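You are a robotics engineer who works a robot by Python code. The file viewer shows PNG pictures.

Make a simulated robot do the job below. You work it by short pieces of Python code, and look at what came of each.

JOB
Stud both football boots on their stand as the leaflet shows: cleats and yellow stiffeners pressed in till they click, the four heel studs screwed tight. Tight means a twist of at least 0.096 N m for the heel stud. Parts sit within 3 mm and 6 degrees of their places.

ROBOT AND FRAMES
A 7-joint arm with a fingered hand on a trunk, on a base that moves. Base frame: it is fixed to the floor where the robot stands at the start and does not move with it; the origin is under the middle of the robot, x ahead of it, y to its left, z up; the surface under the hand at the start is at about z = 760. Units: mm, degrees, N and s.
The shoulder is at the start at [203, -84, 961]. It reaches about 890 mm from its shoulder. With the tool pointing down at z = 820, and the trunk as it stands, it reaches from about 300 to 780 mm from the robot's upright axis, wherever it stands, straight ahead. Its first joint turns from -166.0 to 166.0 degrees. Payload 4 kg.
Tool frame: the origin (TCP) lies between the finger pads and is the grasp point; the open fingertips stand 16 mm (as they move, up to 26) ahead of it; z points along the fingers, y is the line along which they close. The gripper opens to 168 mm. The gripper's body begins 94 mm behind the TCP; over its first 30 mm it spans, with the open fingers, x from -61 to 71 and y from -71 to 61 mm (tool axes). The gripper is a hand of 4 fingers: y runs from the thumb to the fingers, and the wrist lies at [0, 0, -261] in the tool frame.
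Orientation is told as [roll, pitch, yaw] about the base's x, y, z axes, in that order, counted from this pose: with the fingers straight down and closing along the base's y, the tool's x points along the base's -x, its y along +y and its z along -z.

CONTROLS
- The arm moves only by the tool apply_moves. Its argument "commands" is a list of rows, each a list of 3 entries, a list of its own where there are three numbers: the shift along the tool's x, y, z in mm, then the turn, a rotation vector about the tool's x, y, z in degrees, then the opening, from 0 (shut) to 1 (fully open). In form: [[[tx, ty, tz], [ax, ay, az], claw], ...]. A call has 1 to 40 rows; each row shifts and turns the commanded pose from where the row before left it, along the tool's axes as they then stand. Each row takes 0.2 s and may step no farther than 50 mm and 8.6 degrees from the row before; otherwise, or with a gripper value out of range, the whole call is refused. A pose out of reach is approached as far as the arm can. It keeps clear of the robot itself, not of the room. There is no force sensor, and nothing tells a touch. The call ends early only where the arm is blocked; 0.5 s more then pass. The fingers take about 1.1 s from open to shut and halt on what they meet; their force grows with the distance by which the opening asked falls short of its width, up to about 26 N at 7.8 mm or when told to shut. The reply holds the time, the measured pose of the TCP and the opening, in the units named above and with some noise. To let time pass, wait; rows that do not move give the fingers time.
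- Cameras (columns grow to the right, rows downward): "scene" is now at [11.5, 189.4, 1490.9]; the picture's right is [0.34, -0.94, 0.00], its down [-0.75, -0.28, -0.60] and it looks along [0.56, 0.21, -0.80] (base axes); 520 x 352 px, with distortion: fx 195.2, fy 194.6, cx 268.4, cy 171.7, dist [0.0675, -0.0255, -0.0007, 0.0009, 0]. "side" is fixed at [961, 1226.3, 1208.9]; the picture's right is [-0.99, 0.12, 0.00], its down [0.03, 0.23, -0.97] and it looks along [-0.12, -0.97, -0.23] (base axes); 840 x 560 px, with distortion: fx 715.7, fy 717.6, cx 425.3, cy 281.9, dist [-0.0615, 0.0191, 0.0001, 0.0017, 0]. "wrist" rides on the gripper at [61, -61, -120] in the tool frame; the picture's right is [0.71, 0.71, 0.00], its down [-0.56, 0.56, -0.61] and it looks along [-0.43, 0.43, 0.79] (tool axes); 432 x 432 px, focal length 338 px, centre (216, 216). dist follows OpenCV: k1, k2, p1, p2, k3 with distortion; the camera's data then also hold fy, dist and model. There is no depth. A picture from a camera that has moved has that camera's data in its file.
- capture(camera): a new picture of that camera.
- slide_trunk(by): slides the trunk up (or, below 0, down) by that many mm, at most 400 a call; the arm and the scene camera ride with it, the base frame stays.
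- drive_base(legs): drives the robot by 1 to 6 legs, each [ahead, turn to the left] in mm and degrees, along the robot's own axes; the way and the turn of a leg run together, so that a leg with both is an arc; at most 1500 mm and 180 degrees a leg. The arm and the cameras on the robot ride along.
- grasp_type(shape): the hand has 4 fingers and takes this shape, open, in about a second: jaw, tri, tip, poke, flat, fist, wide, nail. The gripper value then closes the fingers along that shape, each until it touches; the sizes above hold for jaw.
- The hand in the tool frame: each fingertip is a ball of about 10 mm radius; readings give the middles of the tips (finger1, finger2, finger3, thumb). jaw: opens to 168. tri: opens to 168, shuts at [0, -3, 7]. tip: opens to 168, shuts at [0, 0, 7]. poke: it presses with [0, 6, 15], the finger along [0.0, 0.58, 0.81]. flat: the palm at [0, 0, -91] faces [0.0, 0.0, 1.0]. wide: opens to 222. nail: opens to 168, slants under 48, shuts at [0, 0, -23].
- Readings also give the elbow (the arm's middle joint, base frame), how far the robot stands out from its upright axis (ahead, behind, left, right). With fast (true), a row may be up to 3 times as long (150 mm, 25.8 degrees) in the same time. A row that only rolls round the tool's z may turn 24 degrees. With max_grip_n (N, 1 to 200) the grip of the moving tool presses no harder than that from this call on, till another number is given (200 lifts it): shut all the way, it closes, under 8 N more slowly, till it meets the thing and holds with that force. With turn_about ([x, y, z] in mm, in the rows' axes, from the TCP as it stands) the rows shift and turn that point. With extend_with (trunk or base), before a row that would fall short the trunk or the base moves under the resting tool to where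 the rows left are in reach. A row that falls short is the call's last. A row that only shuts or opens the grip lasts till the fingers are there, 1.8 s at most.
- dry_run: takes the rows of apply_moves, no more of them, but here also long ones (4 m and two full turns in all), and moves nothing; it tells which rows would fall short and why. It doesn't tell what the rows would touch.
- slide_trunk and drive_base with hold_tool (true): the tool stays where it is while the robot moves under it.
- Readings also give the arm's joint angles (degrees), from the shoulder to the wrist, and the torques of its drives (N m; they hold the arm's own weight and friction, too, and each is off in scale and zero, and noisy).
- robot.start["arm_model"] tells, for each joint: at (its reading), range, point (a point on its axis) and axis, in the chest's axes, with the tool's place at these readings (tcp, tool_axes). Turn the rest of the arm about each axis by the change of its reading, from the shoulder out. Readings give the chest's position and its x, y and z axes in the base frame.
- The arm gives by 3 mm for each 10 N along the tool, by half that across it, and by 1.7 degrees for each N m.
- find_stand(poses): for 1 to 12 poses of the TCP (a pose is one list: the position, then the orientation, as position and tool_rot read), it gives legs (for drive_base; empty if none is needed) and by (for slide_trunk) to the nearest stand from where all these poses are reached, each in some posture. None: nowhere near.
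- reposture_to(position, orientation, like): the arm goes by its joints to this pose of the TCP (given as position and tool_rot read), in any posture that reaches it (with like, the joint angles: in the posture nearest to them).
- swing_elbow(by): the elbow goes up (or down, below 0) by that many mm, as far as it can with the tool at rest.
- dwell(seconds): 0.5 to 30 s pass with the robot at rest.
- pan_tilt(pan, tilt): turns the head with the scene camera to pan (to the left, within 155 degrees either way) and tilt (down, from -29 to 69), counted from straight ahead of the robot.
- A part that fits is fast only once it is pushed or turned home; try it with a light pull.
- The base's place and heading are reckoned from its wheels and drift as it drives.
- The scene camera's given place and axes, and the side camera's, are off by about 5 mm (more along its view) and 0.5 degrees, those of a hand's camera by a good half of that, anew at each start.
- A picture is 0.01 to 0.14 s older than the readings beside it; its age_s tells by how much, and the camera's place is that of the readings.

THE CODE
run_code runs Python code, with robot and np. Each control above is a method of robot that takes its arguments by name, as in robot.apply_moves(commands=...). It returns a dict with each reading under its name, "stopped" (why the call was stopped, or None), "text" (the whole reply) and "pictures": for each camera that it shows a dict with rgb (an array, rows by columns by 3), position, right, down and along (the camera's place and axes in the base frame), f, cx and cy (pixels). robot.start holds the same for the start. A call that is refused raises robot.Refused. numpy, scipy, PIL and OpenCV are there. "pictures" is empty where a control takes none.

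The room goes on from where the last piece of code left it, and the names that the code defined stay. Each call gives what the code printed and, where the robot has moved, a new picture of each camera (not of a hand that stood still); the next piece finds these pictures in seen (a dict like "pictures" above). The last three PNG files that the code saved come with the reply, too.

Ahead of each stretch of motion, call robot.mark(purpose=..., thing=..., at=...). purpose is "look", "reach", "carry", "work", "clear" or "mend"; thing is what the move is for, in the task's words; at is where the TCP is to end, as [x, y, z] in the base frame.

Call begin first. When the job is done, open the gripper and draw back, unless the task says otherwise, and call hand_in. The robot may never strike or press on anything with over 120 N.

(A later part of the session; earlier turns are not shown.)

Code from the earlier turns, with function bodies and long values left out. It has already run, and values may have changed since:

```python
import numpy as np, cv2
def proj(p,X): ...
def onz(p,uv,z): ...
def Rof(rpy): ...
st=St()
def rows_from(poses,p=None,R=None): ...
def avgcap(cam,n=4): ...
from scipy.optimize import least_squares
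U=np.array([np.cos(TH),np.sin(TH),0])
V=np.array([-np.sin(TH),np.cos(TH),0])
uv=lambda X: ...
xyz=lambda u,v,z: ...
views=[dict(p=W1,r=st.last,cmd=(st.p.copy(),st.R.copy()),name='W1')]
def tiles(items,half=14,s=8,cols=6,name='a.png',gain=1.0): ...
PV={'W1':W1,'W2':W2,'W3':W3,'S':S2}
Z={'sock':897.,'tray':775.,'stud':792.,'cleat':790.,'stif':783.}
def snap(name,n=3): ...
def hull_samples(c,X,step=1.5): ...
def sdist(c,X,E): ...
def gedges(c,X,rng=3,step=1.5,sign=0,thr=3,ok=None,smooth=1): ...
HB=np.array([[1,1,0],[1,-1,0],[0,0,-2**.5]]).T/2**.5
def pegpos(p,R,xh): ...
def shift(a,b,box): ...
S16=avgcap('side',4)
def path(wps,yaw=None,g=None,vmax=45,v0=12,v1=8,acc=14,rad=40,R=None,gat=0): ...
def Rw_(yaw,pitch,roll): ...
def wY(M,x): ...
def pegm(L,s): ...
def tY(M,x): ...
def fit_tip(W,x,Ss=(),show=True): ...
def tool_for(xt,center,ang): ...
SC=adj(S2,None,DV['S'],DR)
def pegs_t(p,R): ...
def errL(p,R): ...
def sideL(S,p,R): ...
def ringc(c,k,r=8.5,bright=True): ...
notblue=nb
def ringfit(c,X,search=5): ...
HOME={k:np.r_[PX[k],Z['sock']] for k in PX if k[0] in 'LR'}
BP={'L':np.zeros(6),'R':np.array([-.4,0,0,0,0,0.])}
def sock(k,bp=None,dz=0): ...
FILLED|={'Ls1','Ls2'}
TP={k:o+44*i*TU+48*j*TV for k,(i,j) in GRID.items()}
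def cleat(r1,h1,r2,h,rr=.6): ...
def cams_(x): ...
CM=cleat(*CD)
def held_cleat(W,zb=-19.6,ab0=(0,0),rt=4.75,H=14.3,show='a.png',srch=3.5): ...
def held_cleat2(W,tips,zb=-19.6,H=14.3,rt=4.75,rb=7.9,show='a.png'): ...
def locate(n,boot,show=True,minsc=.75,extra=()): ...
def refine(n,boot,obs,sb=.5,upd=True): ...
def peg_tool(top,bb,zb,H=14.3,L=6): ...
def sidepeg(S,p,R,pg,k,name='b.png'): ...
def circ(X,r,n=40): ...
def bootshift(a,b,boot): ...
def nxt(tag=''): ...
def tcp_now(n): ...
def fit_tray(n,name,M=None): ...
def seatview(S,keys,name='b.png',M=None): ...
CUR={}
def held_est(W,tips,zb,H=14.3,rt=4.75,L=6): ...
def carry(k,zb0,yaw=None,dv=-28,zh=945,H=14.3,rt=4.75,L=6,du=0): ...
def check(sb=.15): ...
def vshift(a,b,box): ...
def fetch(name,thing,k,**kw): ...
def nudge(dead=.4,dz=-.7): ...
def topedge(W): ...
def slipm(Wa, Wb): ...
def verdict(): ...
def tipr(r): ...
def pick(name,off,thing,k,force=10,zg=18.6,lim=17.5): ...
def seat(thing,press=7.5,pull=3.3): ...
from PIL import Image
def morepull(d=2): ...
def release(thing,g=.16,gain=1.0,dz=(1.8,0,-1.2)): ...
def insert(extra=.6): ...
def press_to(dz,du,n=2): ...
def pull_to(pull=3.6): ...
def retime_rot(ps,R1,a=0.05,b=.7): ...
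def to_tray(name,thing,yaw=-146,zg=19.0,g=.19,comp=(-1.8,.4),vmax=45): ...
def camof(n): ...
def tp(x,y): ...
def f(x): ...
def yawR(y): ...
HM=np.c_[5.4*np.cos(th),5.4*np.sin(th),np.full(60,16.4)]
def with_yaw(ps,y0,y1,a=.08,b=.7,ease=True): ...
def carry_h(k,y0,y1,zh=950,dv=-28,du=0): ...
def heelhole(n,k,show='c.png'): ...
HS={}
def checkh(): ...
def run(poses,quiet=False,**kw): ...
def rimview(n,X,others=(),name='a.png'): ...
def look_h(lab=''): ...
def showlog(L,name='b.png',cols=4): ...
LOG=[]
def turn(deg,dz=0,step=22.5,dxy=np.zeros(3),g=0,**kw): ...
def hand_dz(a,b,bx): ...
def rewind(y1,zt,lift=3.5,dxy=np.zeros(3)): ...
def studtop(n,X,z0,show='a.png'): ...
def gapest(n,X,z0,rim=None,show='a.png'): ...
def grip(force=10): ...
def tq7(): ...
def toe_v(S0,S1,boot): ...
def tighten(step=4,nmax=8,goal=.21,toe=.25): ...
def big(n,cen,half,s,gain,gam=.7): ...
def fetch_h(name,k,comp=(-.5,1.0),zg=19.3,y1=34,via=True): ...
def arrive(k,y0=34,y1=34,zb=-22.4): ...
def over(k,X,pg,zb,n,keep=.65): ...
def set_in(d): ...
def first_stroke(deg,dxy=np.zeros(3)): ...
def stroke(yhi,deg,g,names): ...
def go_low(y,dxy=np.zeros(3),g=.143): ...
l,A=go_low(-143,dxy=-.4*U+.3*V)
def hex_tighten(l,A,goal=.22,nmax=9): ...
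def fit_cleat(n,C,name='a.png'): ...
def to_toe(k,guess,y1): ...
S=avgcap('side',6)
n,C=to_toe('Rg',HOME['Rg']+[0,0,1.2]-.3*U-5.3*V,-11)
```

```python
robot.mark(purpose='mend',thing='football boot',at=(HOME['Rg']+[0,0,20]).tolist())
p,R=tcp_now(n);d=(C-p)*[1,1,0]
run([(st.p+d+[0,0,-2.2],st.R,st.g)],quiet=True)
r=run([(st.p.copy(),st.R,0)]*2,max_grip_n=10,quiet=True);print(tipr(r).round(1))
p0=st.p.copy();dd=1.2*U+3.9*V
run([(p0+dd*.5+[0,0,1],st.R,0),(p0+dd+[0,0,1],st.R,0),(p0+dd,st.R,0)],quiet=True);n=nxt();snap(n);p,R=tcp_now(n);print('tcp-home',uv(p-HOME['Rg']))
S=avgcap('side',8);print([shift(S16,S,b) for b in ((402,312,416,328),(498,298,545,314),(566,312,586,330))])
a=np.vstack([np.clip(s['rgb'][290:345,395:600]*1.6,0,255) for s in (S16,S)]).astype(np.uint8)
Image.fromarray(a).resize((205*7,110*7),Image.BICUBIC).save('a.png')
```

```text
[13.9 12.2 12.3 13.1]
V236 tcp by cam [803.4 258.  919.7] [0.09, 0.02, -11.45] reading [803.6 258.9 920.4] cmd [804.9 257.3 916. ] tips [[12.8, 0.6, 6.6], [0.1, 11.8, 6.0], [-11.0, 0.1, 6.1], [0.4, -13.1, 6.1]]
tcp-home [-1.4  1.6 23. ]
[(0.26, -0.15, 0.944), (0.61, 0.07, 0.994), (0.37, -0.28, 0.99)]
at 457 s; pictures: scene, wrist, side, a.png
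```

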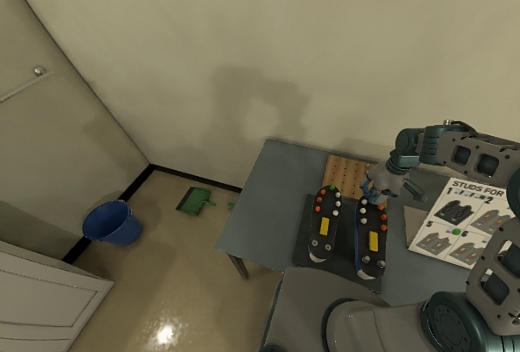

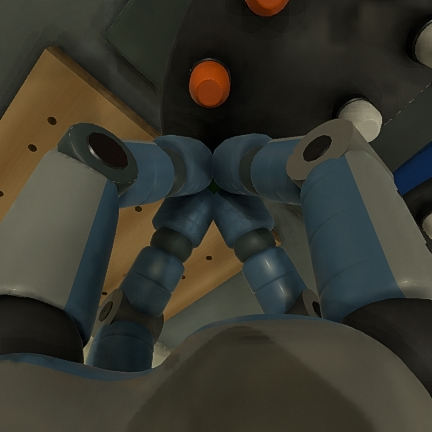

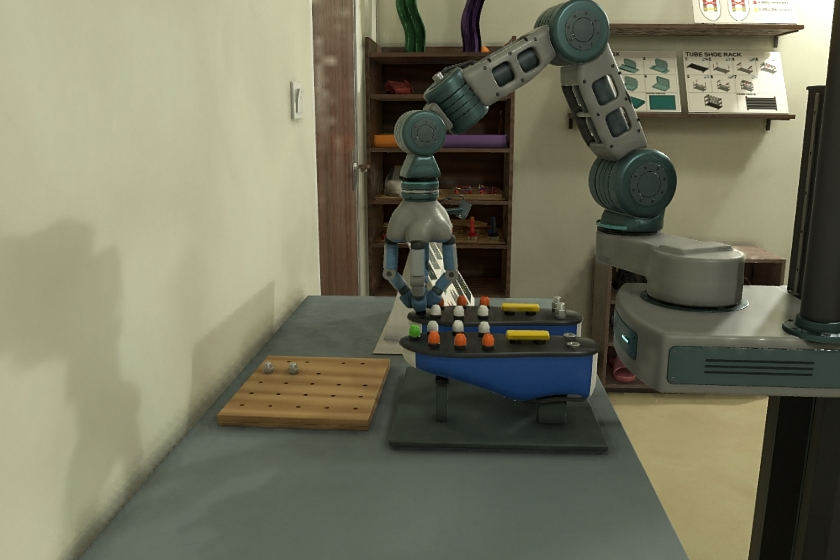

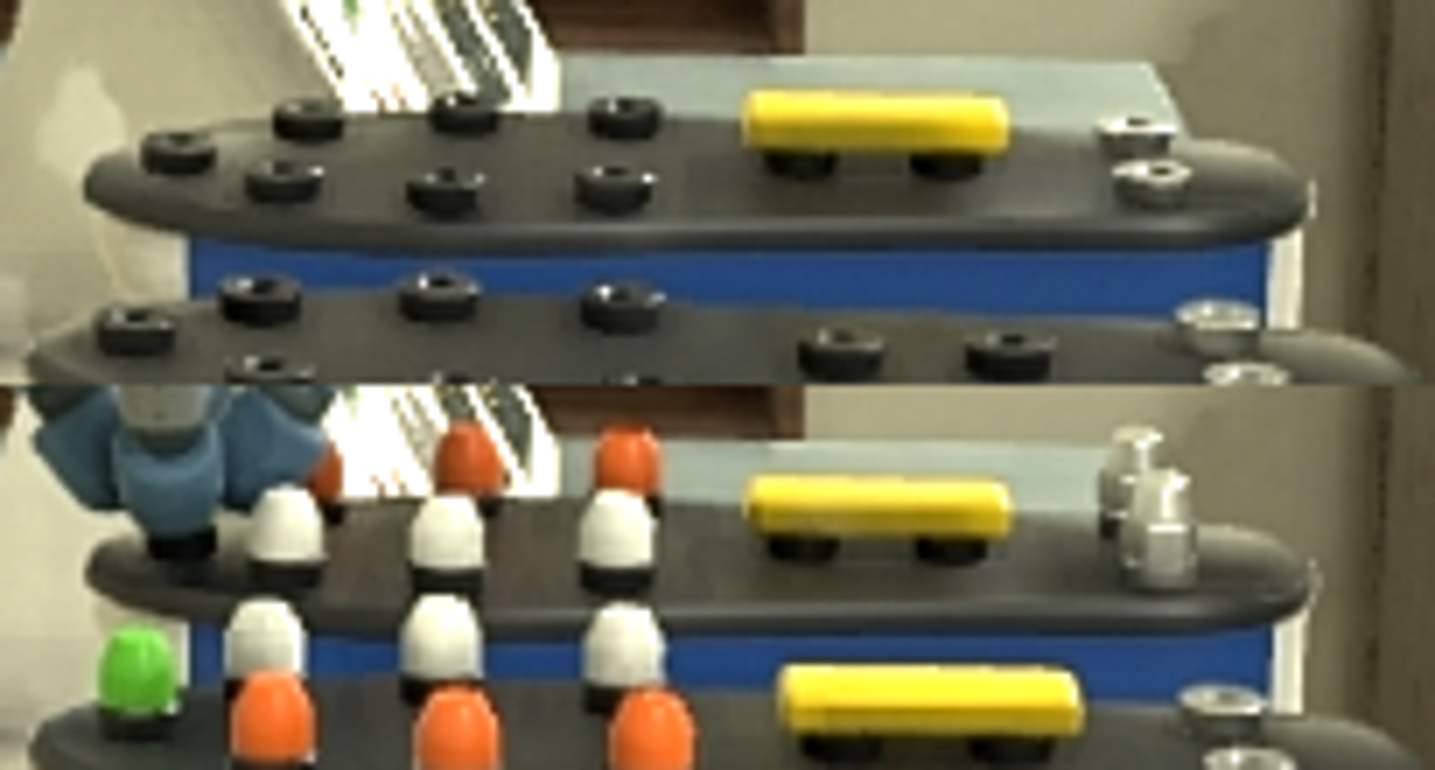

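```python
def fetch_h2(name,k,comp=(-.3,.5),zg=18.3,y1=34,thing='heel stud',gopen=.15,up=957):
    robot.mark(purpose='clear',thing=thing,at=(st.p+[0,0,40]).tolist())
    run([(st.p+[0,0,1.5],st.R,gopen)],quiet=True)
    T=TP[name]+comp[0]*U+comp[1]*V;p0=st.p.copy();pu=uv(p0);tu=uv(T)
    robot.mark(purpose='reach',thing='heel stud',at=(TP[name]+[0,0,19.3]).tolist())
    wps=[np.r_[p0[:2],up],xyz(895,pu[1]+(tu[1]-pu[1])*np.clip((895-pu[0])/(tu[0]-pu[0]),0,1),954),T+[0,0,95],T+[0,0,zg]]
    ps=path(wps,v0=8,v1=3,acc=9,rad=32,g=.2,gat=3,vmax=40)
    ps,fast=with_yaw(ps,st.yaw,y1,a=.07,b=.66)
    d=robot.dry_run(commands=rows_from(ps))['text']
    if not d.startswith('every'): print(d);return None
    r=run(ps,fast=bool(fast));n=nxt();snap(n);off=fit_tray(n,name,M=HM)
    S=avgcap('side',4);print('L',bootshift(S16,S,'L'));print('R',[shift(S16,S,b) for b in ((402,312,416,328),(498,298,545,314),(566,312,586,330))])
    tiles([(S,proj(SC,HOME[j]+[0,0,8])[0],j,np.vstack([proj(SC,circ(HOME[j]+[0,0,1.2+z],8.6 if z<10 else 5.4))[::2] for z in (0,16.4)])) for j in ('Rho','Rhi','Lhi','Lho')],half=14,s=13,cols=4,gain=1.3,name='b.png')
    zb=pick(name,off,'heel stud',k,zg=19.6,lim=17.8)
    Wb=views[-1]['p'];p0=st.p.copy();r=run([(p0+[0,0,d],st.R,0) for d in (2,4.5)],quiet=True);Wc=snap(nxt());print('more slip',slipm(Wb,Wc))
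    return zb
zb=fetch_h2('H3','Lhi',thing='football boot')
```

```text
rows 13 turn/row 7.5
t 460.6 pos [1048.7, 48.8, 796.6] rot [0.2, 0.0, 33.7] gap 32.6 stop None | cmd [1049.7   48.9  795. ] [ 0.  0. 34.]
  q [36.8, -43.2, 65.3, 56.9, -0.4, 58.0, -129.8] tq [0.51, -0.03, -18.03, -6.12, 0.02, -0.09, 0.04] chest z 1103.2
V237 tcp by cam [1025.2  233.6  795.3] [0.26, 0.05, 33.76] reading [1023.5  233.7  796.6] cmd [1024.5  234.   795. ] tips [[25.7, 0.2, 6.5], [0.1, 27.2, 7.0], [-26.3, 0.2, 6.6], [0.3, -25.9, 6.9]]
seen part - tcp [ -0.2   0.4 -19.3] 71
L [('toe', (0.21, -0.06, 0.948)), ('side', (-0.11, -0.2, 0.995)), ('heel', (0.45, -0.02, 0.992))]
R [(0.23, 0.04, 0.945), (0.52, 0.03, 0.993), (-0.26, 1.41, 0.796)]
V238 tcp by cam [1025.   233.9  795.7] [0.24, 0.03, 33.75] reading [1023.3  234.   796.9] cmd [1024.5  234.   795. ] tips [[16.3, -0.5, 6.3], [0.1, 15.8, 6.7], [-15.0, 0.0, 7.4], [-0.3, -15.2, 6.1]]
V239 tcp by cam [1023.9  232.3  799.1] [0.26, -0.08, 33.8] reading [1023.5  234.4  799.6] cmd [1024.5  234.   799. ] tips [[11.9, 0.3, 4.4], [-0.4, 11.9, 4.7], [-11.0, -0.1, 5.4], [-0.4, -10.6, 4.5]]
zb -19.45 slip px (1.27, -5.1, 0.65) (np.float64(-4.4), np.float64(0.78))
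V240 tcp by cam [1024.9  234.2  804.2] [0.19, -0.04, 33.78] reading [1024.2  234.3  804.6] cmd [1024.5  234.   803.5] tips [[12.3, 0.1, 4.6], [-0.3, 11.9, 3.4], [-11.0, -0.1, 5.4], [-0.4, -10.6, 4.5]]
more slip (np.float64(0.3), np.float64(0.91))
at 464 s; pictures: scene, wrist, side, a.png, b.png, c.png
```

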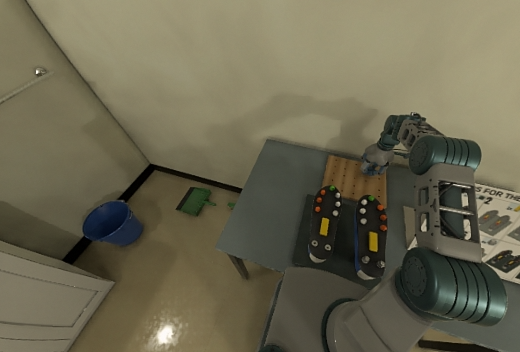

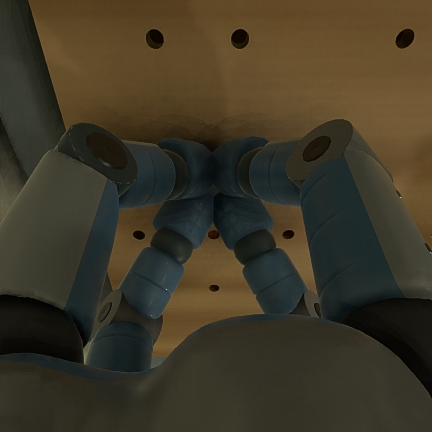

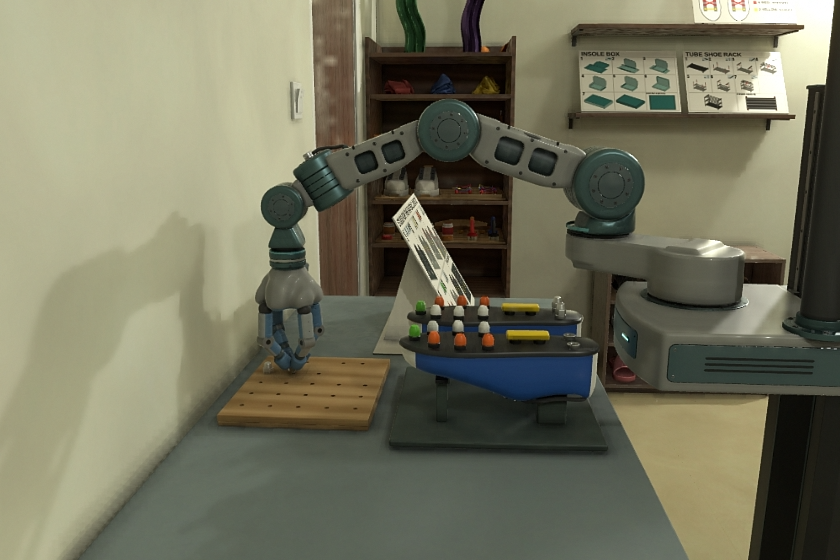

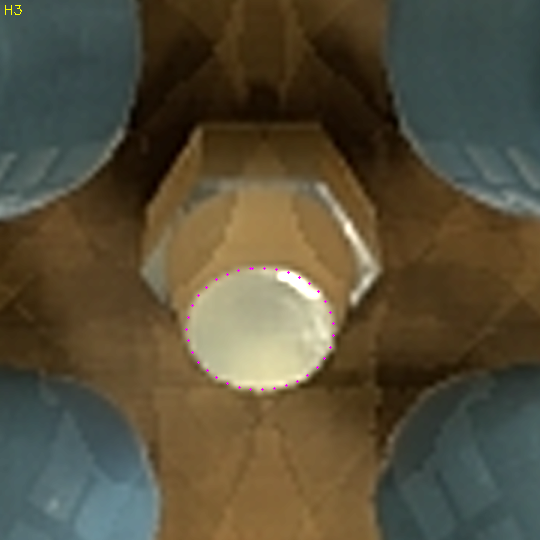

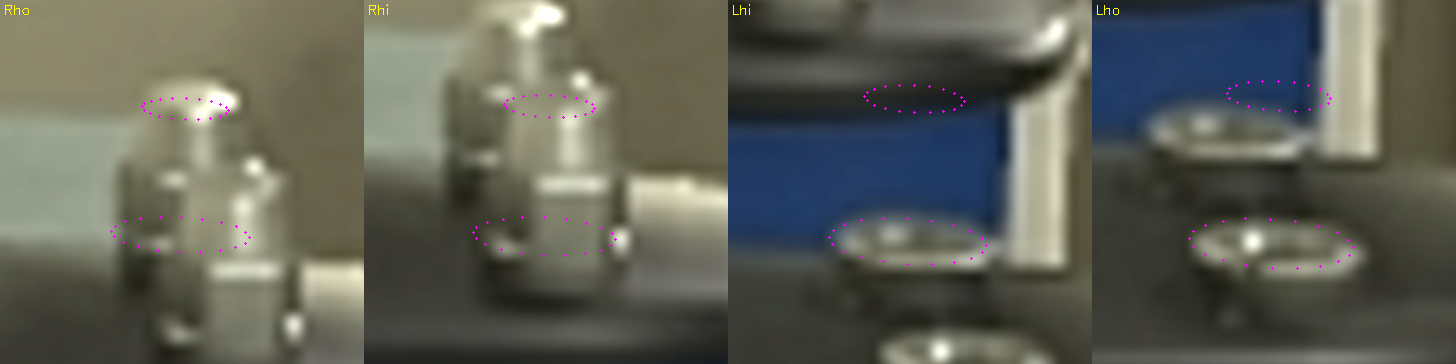

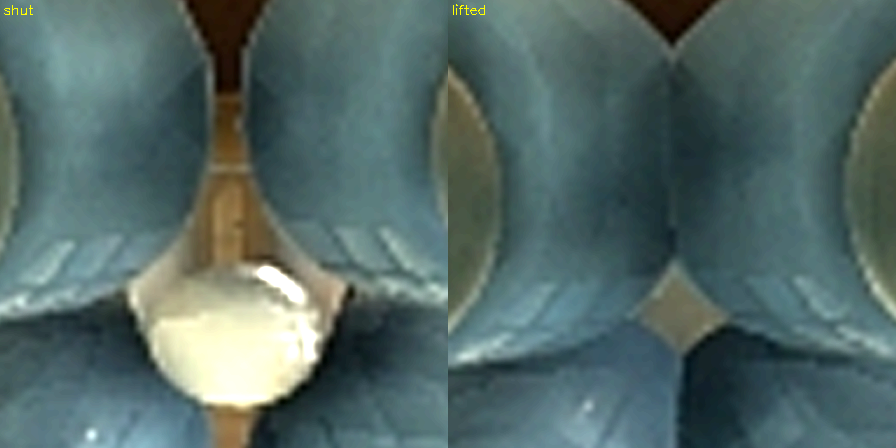

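```python
S=avgcap('side',16)
tiles([(S,proj(SC,TP['H3']+[0,0,10])[0],'side',np.vstack([proj(SC,circ(TP['H3']+[0,0,z],9 if z<10 else 5.4))[::2] for z in (0,16.4)]))],half=18,s=16,cols=1,gain=1.6,name='b.png')
tiles([(PV[w],np.array([212,178]),w,[]) for w in ('V218','V239','V240')],half=36,s=6,cols=3,gain=2.5,name='c.png')
```

```text
at 464 s; pictures: b.png, c.png
```

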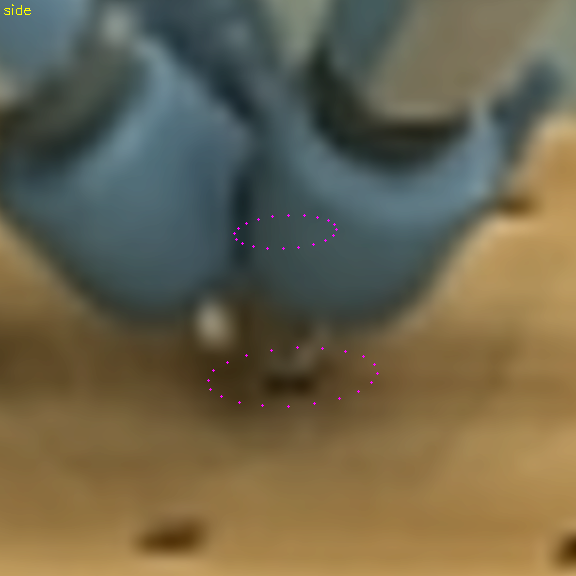

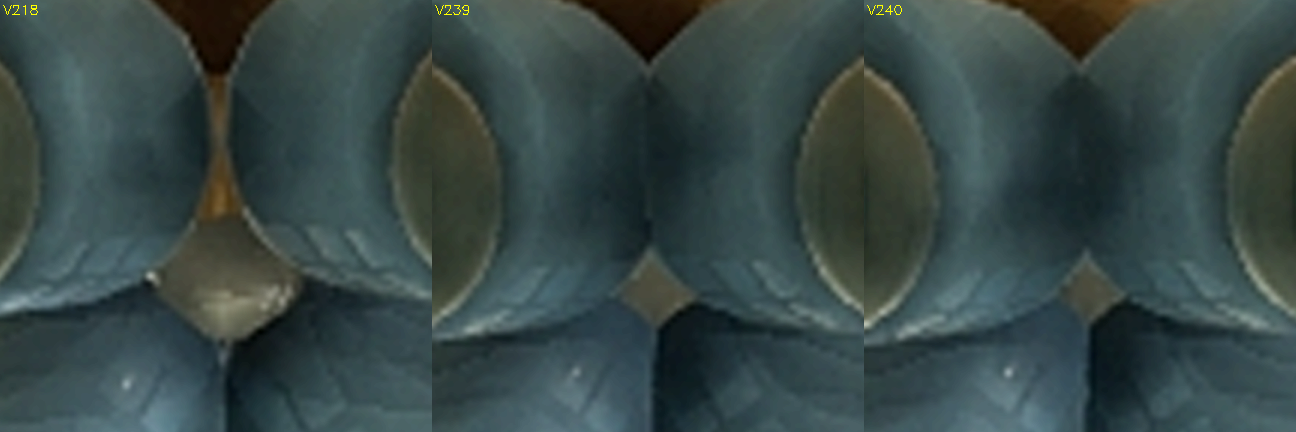

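```python
def pick(name,off,thing,k,force=10,zg=19.4,lim=17.5):
    d=off*[1,1,0];L=np.linalg.norm(d);dz=zg+off[2]
    if L>1.3 or abs(dz)>1.2:
        run([(st.p+d*max(L-.7,0)/max(L,1e-6)+[0,0,np.clip(dz,-2,2)*.7],st.R,st.g)],quiet=True)
        n0=nxt();snap(n0,2);off=fit_tray(n0,name,M=HM if name[0]=='H' else None)
    r=run([(st.p.copy(),st.R,0)]*4,max_grip_n=force,quiet=True)
    for i in range(2):
        if tipr(r).max()<lim and tipr(r).mean()<14.6: break
        print('waiting for the squeeze',tipr(r).round(1));r=run([(st.p.copy(),st.R,0)]*4,quiet=True)
    n1=nxt();Wa=snap(n1);p,R=tcp_now(n1)
    if tipr(r).max()>=lim: print('NOT CLOSED');return None
    zb=(off[2]+Z['tray']-p[2])/2
    robot.mark(purpose='carry',thing=thing,at=(sock(k)+[0,0,27]).tolist())
    p0=st.p.copy();r=run([(p0+[0,0,d],st.R,0) for d in (1.5,3,5)],quiet=True);Wb=snap(nxt())
    print('zb',round(zb,2),'slip px',slipm(Wa,Wb))
    tiles([(w,np.array([212,178]),s,[]) for w,s in ((Wa,'shut'),(Wb,'lifted'))],half=32,s=7,cols=2,gain=2,name='c.png')
    return zb
robot.mark(purpose='mend',thing='heel stud',at=(TP['H3']+[0,0,19.3]).tolist())
p0=st.p.copy();run([(p0+[0,0,-d],st.R,0) for d in (2,4,5.5)],quiet=True);n=nxt();snap(n,2);print(uv(tcp_now(n)[0]-TP['H3']))
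if tcp_now(n)[0][2]-TP['H3'][2]<24.5:
    run([(st.p.copy(),st.R,.17),(p0+[0,0,-8.5],st.R,.17)],quiet=True);n=nxt();snap(n);off=fit_tray(n,'H3',M=HM)
    zb=pick('H3',off,'heel stud','Lhi')
```

```text
V241 tcp by cam [1023.9  233.8  799.5] [0.23, 0.02, 33.81] reading [1023.1  234.6  800.4] cmd [1024.5  234.   798. ] tips [[12.3, 0.1, 4.6], [-0.3, 11.9, 3.4], [-11.0, -0.1, 5.4], [-0.4, -10.6, 4.5]]
[-1.3  0.7 23.3]
V242 tcp by cam [1024.1  236.   797.9] [0.34, 0.06, 33.73] reading [1023.3  236.6  797.6] cmd [1024.5  234.   795. ] tips [[24.5, -0.2, 6.5], [0.2, 24.2, 6.5], [-23.5, 0.3, 6.4], [-0.9, -24.3, 6.0]]
seen part - tcp [ -0.8  -0.4 -21.1] 67
V243 tcp by cam [1025.4  234.1  797.3] [0.23, -0.05, 33.83] reading [1024.   234.6  796.4] cmd [1024.3  233.9  793.8] tips [[24.5, -0.2, 6.5], [0.2, 24.2, 6.5], [-24.4, -0.1, 6.7], [-0.9, -24.3, 6.0]]
seen part - tcp [ -1.    0.7 -20.2] 70
V244 tcp by cam [1023.6  234.3  798.8] [0.22, 0.0, 33.82] reading [1023.5  236.3  798.1] cmd [1024.3  233.9  793.8] tips [[14.6, 0.1, 5.6], [-0.3, 12.8, 5.8], [-13.7, 0.3, 6.1], [0.0, -13.8, 4.7]]
V245 tcp by cam [1024.5  233.4  801.7] [0.24, -0.07, 33.84] reading [1024.3  234.4  802.2] cmd [1024.3  233.9  798.8] tips [[14.6, 0.1, 5.6], [-0.3, 12.8, 5.8], [-13.7, 0.3, 6.1], [-0.2, -14.6, 6.2]]
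zb -20.97 slip px (np.float64(0.1), np.float64(0.88))
at 470 s; pictures: scene, wrist, side, a.png, c.png
```

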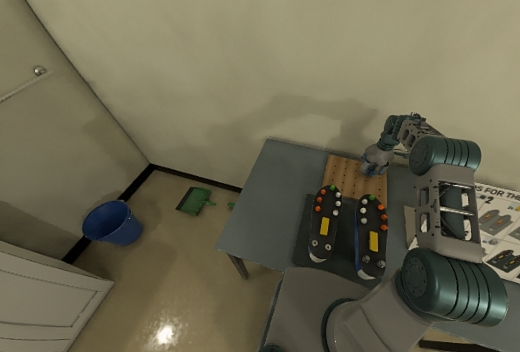

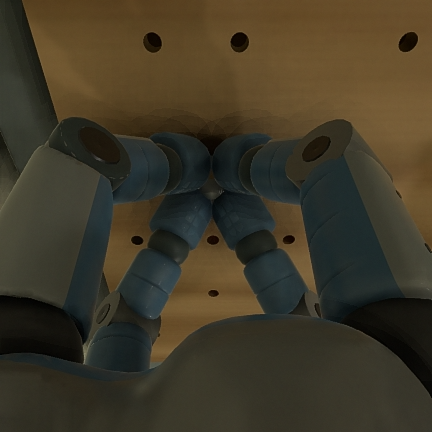

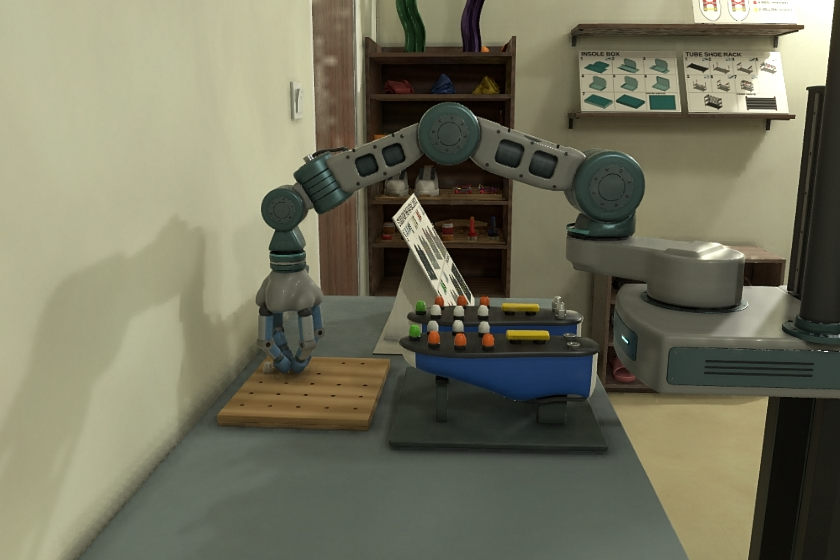

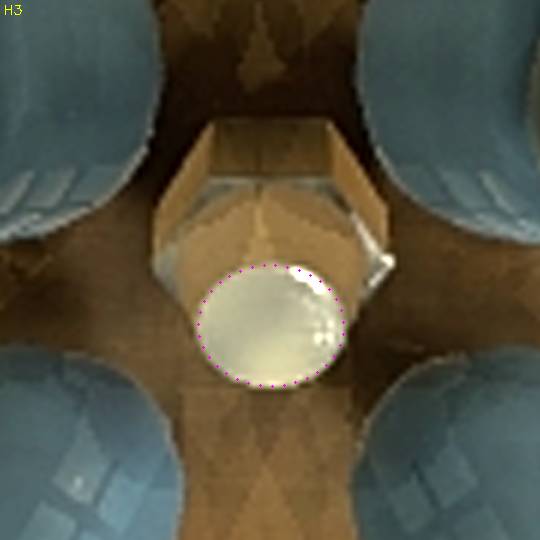

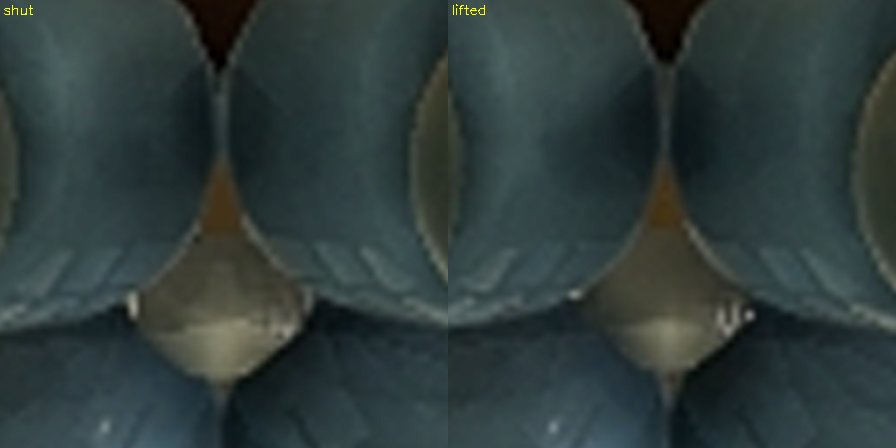

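```python
zb=-22.2;BP['L']=np.array([-.3,0,0,0,0,0.])
n,X,pg=arrive('Lhi',zb=zb)
```

```text
t 473.7 pos [645.8, 300.8, 953.5] rot [0.1, 0.0, 33.7] gap 12.4 stop None | cmd [645.9 300.3 950. ] [ 0.  0. 34.]
  q [55.4, -123.4, -2.6, 131.0, -0.3, 51.4, -68.3] tq [0.47, 0.72, -6.32, -6.32, -0.07, 0.05, 0.0] chest z 1101.0
V246 tcp by cam [583.3 409.3 953.7] [0.19, -0.13, 33.76] reading [582.3 410.4 953.5] cmd [582.5 409.9 950. ] tips [[14.6, 0.1, 5.6], [-0.3, 12.8, 5.8], [-13.2, -0.2, 5.3], [-0.2, -14.6, 6.2]]
hole [581.  382.8 898.2] 0.95 ring [581.1 382.5 898.2] home [582.4 381.9 897. ]
fingers [-0.14, 1.13] top 0.96 0.13 base b 0.28
pg [  0.2   0.4 -28. ] err [ 1.5 26.9 27.4]
at 474 s; pictures: scene, wrist, side, c.png, a.png
```

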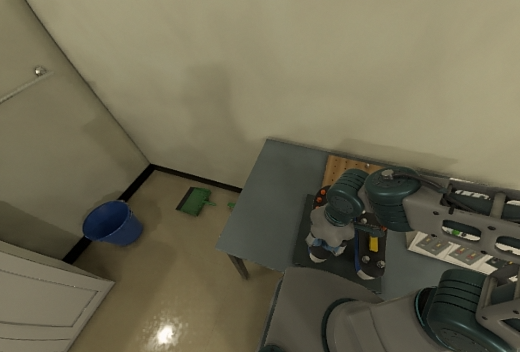

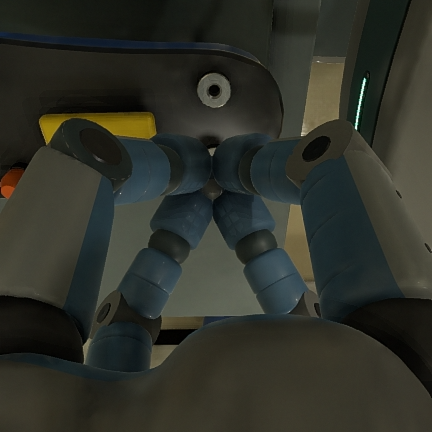

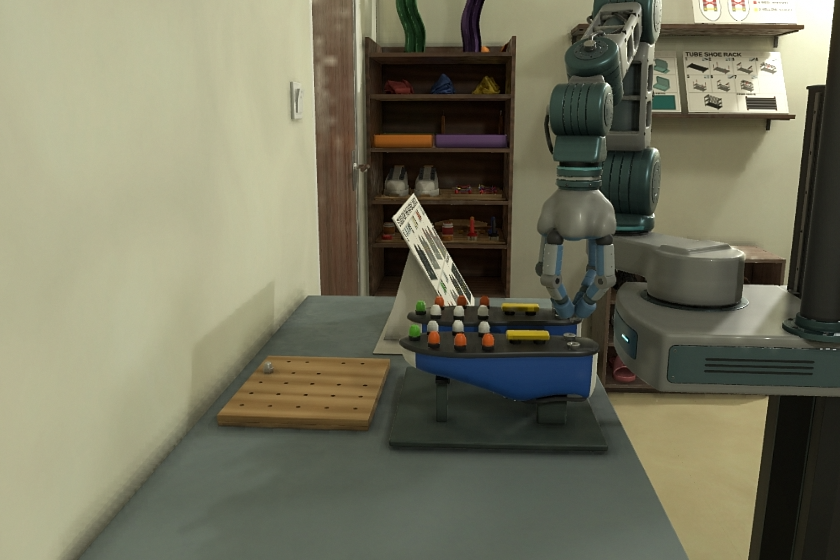

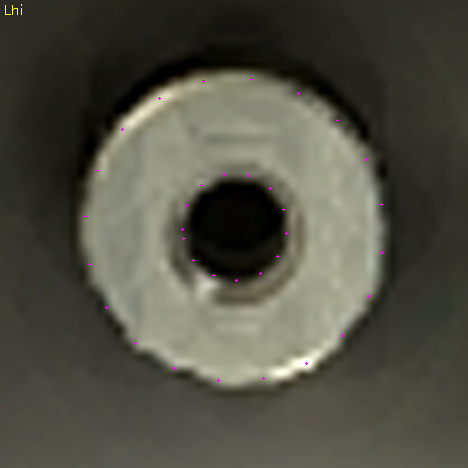

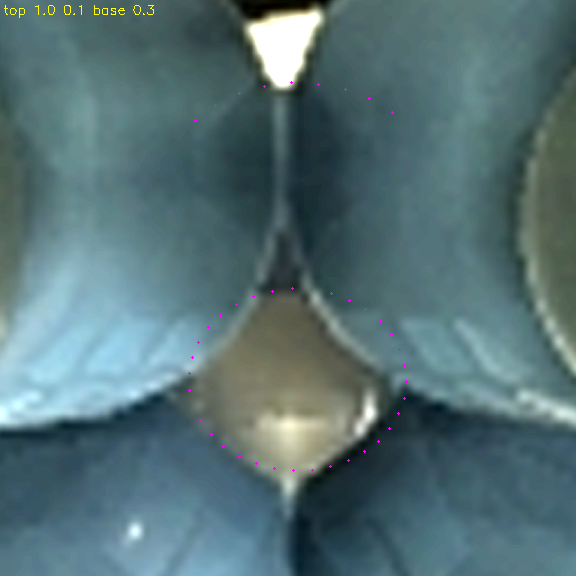

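```python
st.p[2]+=2.5
def over(k,X,pg,zb,n,keep=.65,y1=116):
    p,R=tcp_now(n);R1=Rof([0,0,y1]);tgt=X-R1@pg+keep*(st.p-p);tgt[2]=X[2]-(R@pg)[2]+2.8
    assert 925<tgt[2]<935,tgt
    robot.mark(purpose='carry',thing='heel stud',at=tgt.tolist())
    ps=path([tgt+[0,0,9],tgt],v0=7,v1=3,acc=3,rad=12,vmax=8);ps,fast=with_yaw(ps,st.yaw,y1,a=0,b=.8,ease=False)
    d=robot.dry_run(commands=rows_from(ps))['text'];assert d.startswith('every'),d
    r=run(ps,fast=bool(fast));HS[k]=X;CUR.update(k=k,pg=pg,zb=zb,X=X);e=checkh();rimview(views[-1]['name'],X);return e
pg=HB@np.array([.4,.2,zb-5.8])
e=over('Lhi',X,pg,zb,n)
```

```text
rows 6 turn/row 16.4
t 475.5 pos [640.0, 274.5, 931.0] rot [0.2, 0.0, 115.9] gap 13.7 stop None | cmd [639.4 274.2 929. ] [  0.   0. 116.]
  q [46.9, -116.1, -8.7, 142.8, 0.1, 46.2, -149.4] tq [0.01, 0.29, -4.75, -5.88, 0.08, -0.04, 0.08] chest z 1100.3
V247 tcp by cam [581.1 383.3 932. ] [0.22, 0.15, 115.78] reading [581.3 383.5 931. ] cmd [580.7 383.1 929. ] tips [[14.6, 0.1, 5.6], [-0.3, 12.8, 5.8], [-13.2, -0.2, 5.3], [-0.4, -14.0, 4.9]]
tip err [0.2 0.2 5.3]
at 475 s; pictures: scene, wrist, side, b.png, a.png
```

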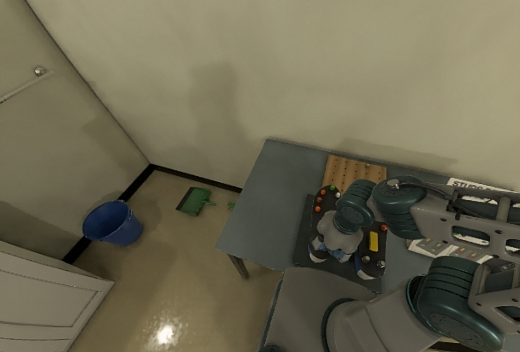

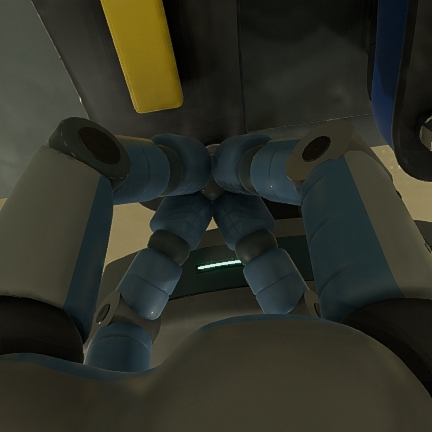

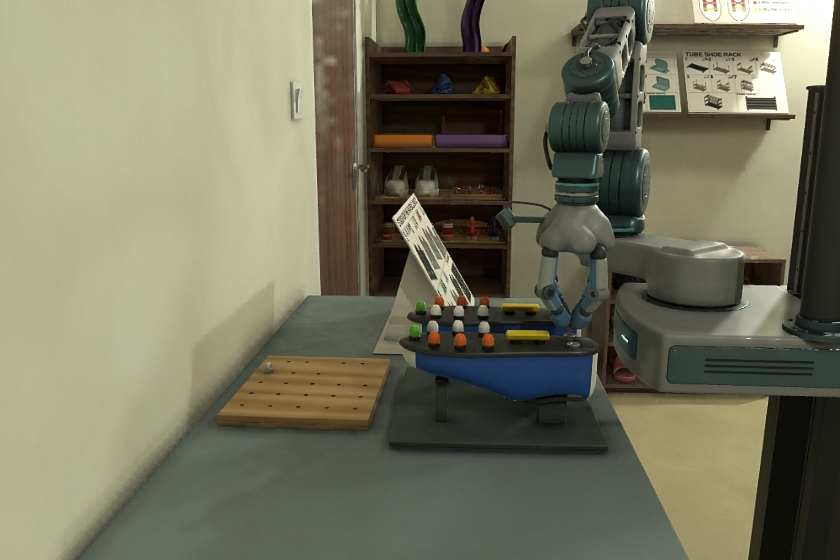

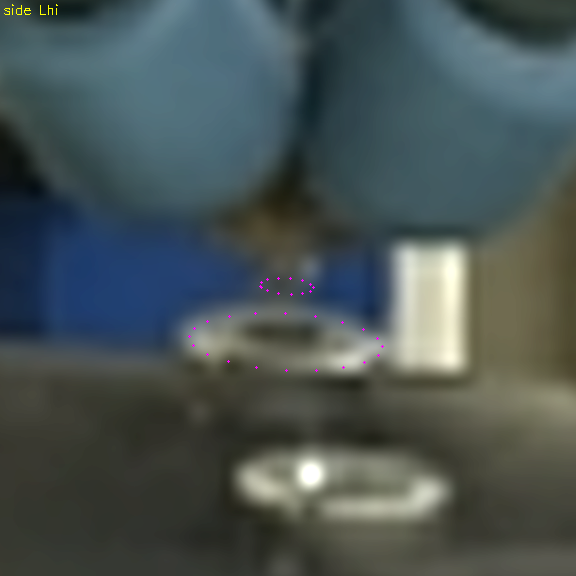

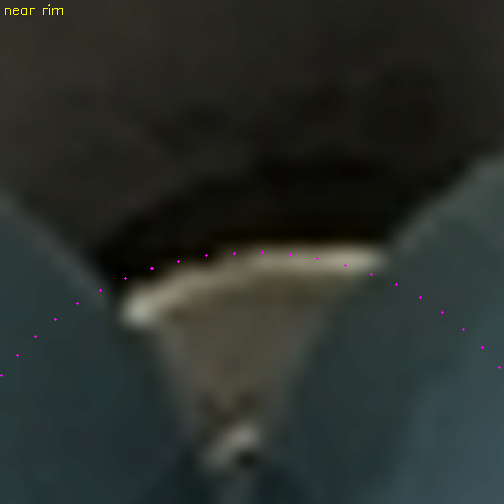

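```python
st.p[2]+=1.2
h=set_in(.4*U-1.0*V)
if h<27.6:
    first_stroke(310)
```

```text
V248 tcp by cam [580.5 382.2 924.5] [-0.05, -0.26, 116.1] reading [580.8 382.3 924. ] cmd [581.1 382.1 922.4] tips [[12.9, 0.7, 5.5], [-0.7, 13.3, 4.9], [-11.5, 0.1, 5.6], [0.2, -13.2, 3.8]]
set tcp-sock [-0.4 -0.4 26. ] cmd-sock [ 0.1 -0.5 24.2] J7 -151.4 tq [-0.08, 0.27, -4.38, -5.08, -0.05, -0.29, 0.04] [('toe', (-0.1, -0.02, 0.998)), ('side', (-0.03, 0.08, 0.999))]
V249 tcp by cam [581.2 382.  923.5] [0.17, -0.07, 165.78] reading [580.8 382.3 923.9] cmd [581.1 382.1 922.2] tips [[12.9, 0.2, 5.8], [-0.2, 11.7, 4.2], [-12.1, -0.6, 6.4], [0.2, -13.2, 3.8]]
first tcp-sock [-0.1 -0.5 25.4] cmd-sock [ 0.1 -0.5 24. ] J7 153.3 tq [-0.1, -0.08, -7.58, -6.36, 0.07, -0.99, 0.06] [('toe', (0.04, -0.0, 0.995)), ('side', (0.08, 0.19, 0.997))]
V250 tcp by cam [581.3 381.9 927.6] [0.17, 0.07, 166.07] reading [580.2 382.6 926.6] cmd [581.1 382.1 926. ] tips [[12.9, 0.2, 5.8], [-0.2, 11.7, 4.2], [-12.1, -0.6, 6.4], [0.1, -12.6, 5.2]]
pull tcp-sock [-0.3 -0.4 28.9] cmd-sock [ 0.1 -0.5 27.8] J7 152.7 tq [0.38, 0.41, -7.5, -6.01, -0.07, 0.02, 0.01] [('toe', (-0.34, 0.19, 0.991)), ('side', (0.15, 0.05, 0.996))]
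hand (-0.43, -1.93, 0.972) heel (-0.62, -1.76, 0.967)
at 481 s; pictures: scene, wrist, side, b.png
```

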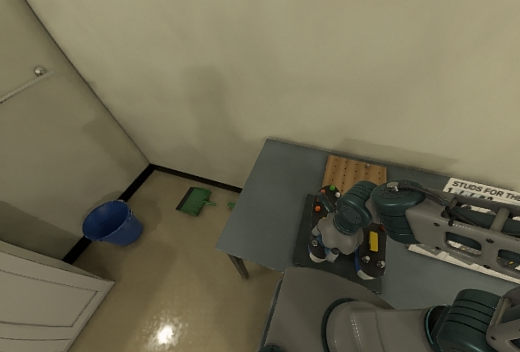

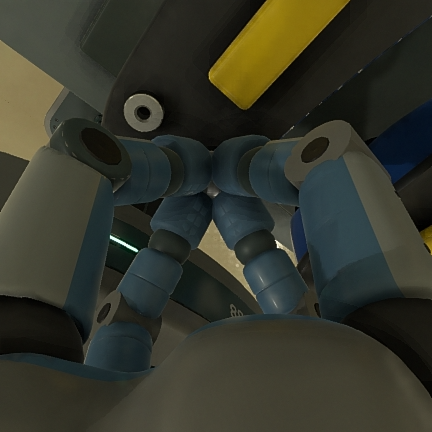

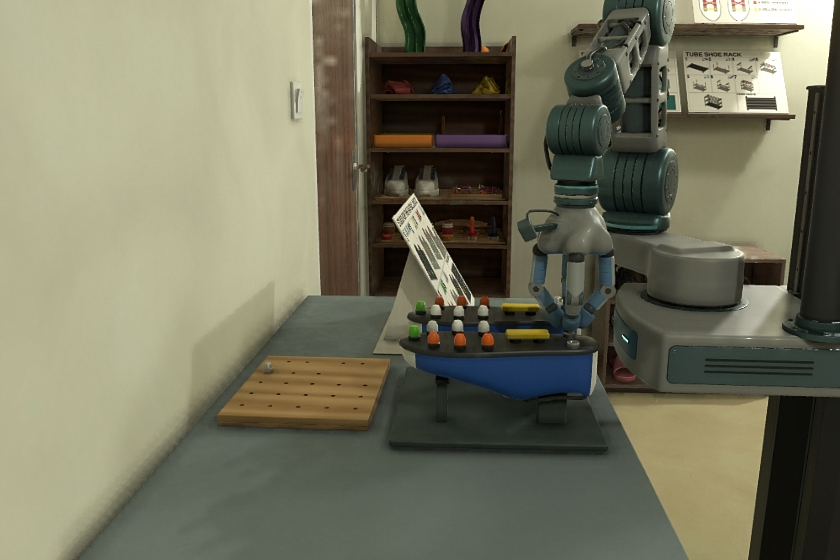

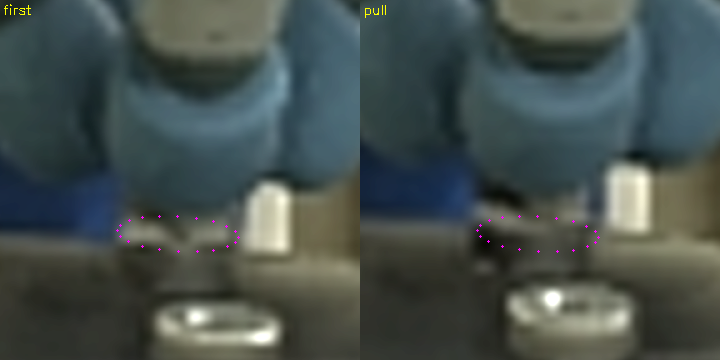

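```python
run([(st.p+[0,0,-2.6],st.R,0)],quiet=True)
names=[];g=4.5
for i in range(3):
    g_,t=stroke(121,315,g-.62,names);g-=.62
    if tq7()>.13: break
tiles([(camof(n_),np.array([213,173]),n_,[]) for n_ in names],half=30,s=8,cols=len(names),gain=2.6,name='c.png')
```

```text
V251 tcp by cam [581.1 384.  924.1] [0.21, 0.04, 121.16] reading [580.8 383.6 921.6] cmd [581.1 382.1 921.7] tips [[19.5, -0.2, 7.4], [0.4, 19.2, 6.2], [-18.9, 0.6, 7.1], [0.5, -19.4, 6.9]]
rewound tcp-sock [-0.1  1.2 24.6] cmd-sock [ 0.1 -0.5 23.5] J7 -155.7 tq [0.13, -0.19, -5.64, -5.6, -0.02, 0.04, 0.08] [('toe', (-0.16, 0.01, 0.996)), ('side', (0.06, 0.25, 0.998))]
gap 4.47 axis-sock [ 0.6 -0.6] axis-tcp [ 0.7 -1.7] 64
tips [14.  13.9 11.9 13.4]
V252 tcp by cam [583.2 381.1 923.6] [-0.21, -0.18, 165.86] reading [582.  381.6 922.7] cmd [581.5 381.1 921.1] tips [[14.4, -0.5, 5.8], [-0.6, 13.9, 6.6], [-12.5, 0.6, 5.3], [-0.5, -13.4, 6.6]]
stroke tcp-sock [ 1.6 -1.3 24.9] cmd-sock [ 0.4 -1.6 22.9] J7 152.4 tq [0.57, 0.59, -6.71, -4.97, 0.38, -0.13, 0.05] [('toe', (-1.18, -0.54, 0.984)), ('side', (0.1, -0.04, 0.997))]
   -> tq7 0.05 toe (-1.08, -0.57, 0.985)
V253 tcp by cam [582.8 381.7 923.3] [0.36, -0.15, 121.13] reading [580.7 382.1 921.6] cmd [581.5 381.1 921.1] tips [[20.0, -0.1, 7.6], [-0.7, 18.7, 6.7], [-18.6, 0.2, 6.3], [0.1, -18.6, 7.1]]
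rewound tcp-sock [ 0.7 -0.8 24.2] cmd-sock [ 0.4 -1.6 22.9] J7 -156.3 tq [0.33, 0.21, -5.75, -5.38, 0.07, 0.02, 0.04] [('toe', (-1.17, -0.2, 0.988)), ('side', (0.05, 0.34, 0.998))]
gap 4.04 axis-sock [ 1.9 -1.4] axis-tcp [ 1.3 -0.6] 69
tips [14.1 13.5 13.1 14. ]
V254 tcp by cam [581.9 381.4 922.2] [0.0, -0.29, 165.76] reading [581.7 381.4 922.7] cmd [582.3 380.7 920.5] tips [[12.6, 0.0, 6.1], [0.8, 13.0, 6.0], [-13.6, -0.1, 6.2], [-0.1, -14.7, 5.8]]
stroke tcp-sock [ 0.8 -1.2 24.2] cmd-sock [ 1.2 -1.9 22.3] J7 152.6 tq [0.79, 0.21, -7.49, -5.51, 0.15, -0.02, 0.08] [('toe', (-0.3, -0.06, 0.995)), ('side', (0.08, 0.22, 0.998))]
   -> tq7 0.08 toe (0.09, -0.15, 0.997)
V255 tcp by cam [583.8 381.5 922. ] [0.29, -0.11, 121.09] reading [581.1 381.6 921.8] cmd [582.3 380.7 920.5] tips [[17.9, 0.2, 6.4], [0.4, 19.7, 6.5], [-19.2, -0.1, 6.0], [-0.1, -19.4, 5.8]]
rewound tcp-sock [ 1.4 -1.1 23.7] cmd-sock [ 1.2 -1.9 22.2] J7 -156.3 tq [0.18, 0.23, -5.51, -5.17, 0.03, 0.08, 0.04] [('toe', (-0.3, 0.07, 0.995)), ('side', (0.2, 0.31, 0.997))]
gap 3.03 axis-sock [ 0.4 -1.2] axis-tcp [-0.9 -0.1] 69
tips [13.  13.4 14.4 12.8]
V256 tcp by cam [581.8 381.  922.3] [-0.09, -0.23, 165.92] reading [581.5 382.5 921.5] cmd [581.7 380.7 919.9] tips [[11.9, 0.9, 4.8], [1.0, 13.5, 4.9], [-13.5, 0.0, 6.8], [-0.4, -11.2, 5.5]]
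stroke tcp-sock [ 0.6 -0.9 23.7] cmd-sock [ 0.7 -2.  21.6] J7 152.2 tq [0.53, 0.5, -7.6, -5.47, 0.32, -0.19, 0.01] [('toe', (-0.16, 0.16, 0.993)), ('side', (0.05, 0.35, 0.998))]
   -> tq7 0.01 toe (0.15, 0.11, 0.996)
at 508 s; pictures: scene, wrist, side, a.png, c.png
```

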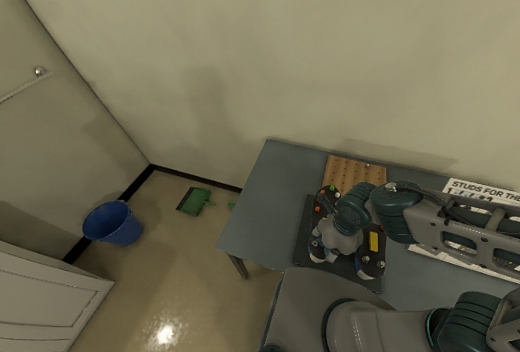

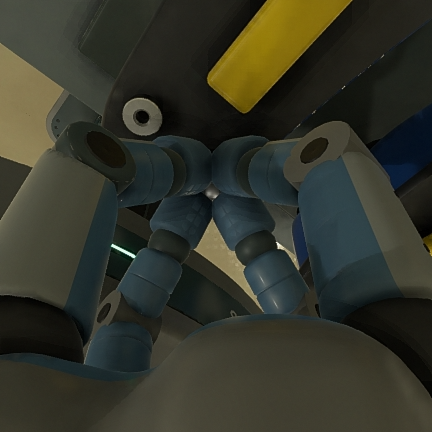

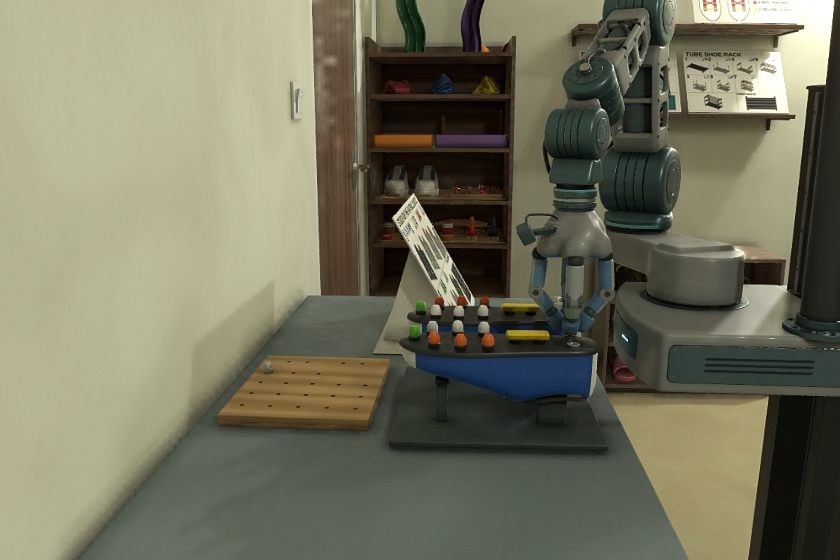

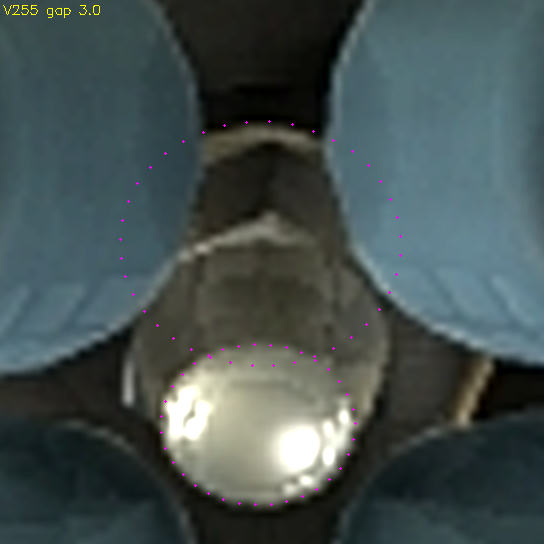

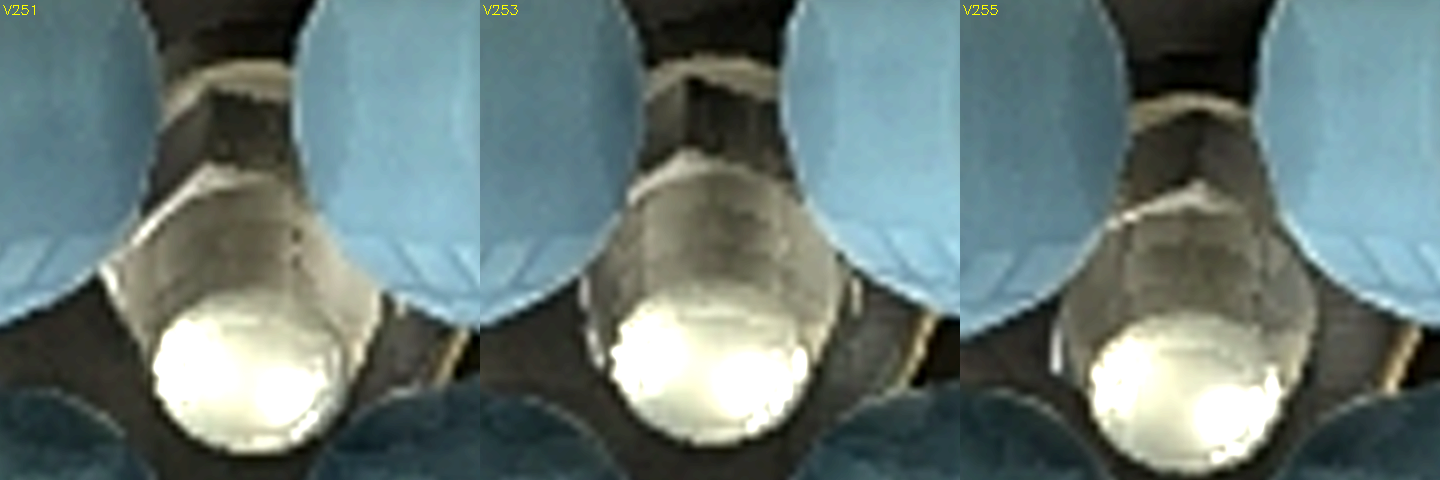

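```python
names=[];g_,t=stroke(121,264,2.2,names)
```

```text
V257 tcp by cam [581.3 379.9 921.8] [-0.12, -0.09, 121.28] reading [582.4 381.5 922.5] cmd [581.7 380.7 920. ] tips [[18.5, -0.1, 6.4], [0.5, 18.9, 5.4], [-19.4, -0.1, 6.0], [0.3, -19.3, 7.0]]
rewound tcp-sock [ 0.8 -2.  23.9] cmd-sock [ 0.7 -2.  21.8] J7 -156.9 tq [-0.02, -0.01, -5.61, -5.28, 0.06, -0.08, 0.06] [('toe', (-0.11, 0.2, 0.994)), ('side', (0.06, 0.35, 0.998))]
gap 2.4 axis-sock [ 0.4 -1.3] axis-tcp [-0.4  0.7] 68
tips [12.  13.5 14.  13.1]
V258 tcp by cam [583.1 380.3 922.3] [0.09, -0.18, -143.21] reading [582.7 380.6 923.1] cmd [581.7 380.7 919.4] tips [[11.4, -0.4, 6.2], [0.3, 11.8, 6.4], [-14.0, -0.1, 6.2], [-0.1, -13.1, 6.4]]
stroke tcp-sock [ 1.9 -2.2 24.5] cmd-sock [ 0.7 -2.  21.2] J7 101.7 tq [0.7, 0.77, -5.29, -4.72, 0.03, -0.08, 0.16] [('toe', (-0.38, -1.41, 0.978)), ('side', (0.22, -0.91, 0.989))]
   -> tq7 0.16 toe (-0.37, -1.68, 0.976)
at 517 s; pictures: scene, wrist, side, a.png
```

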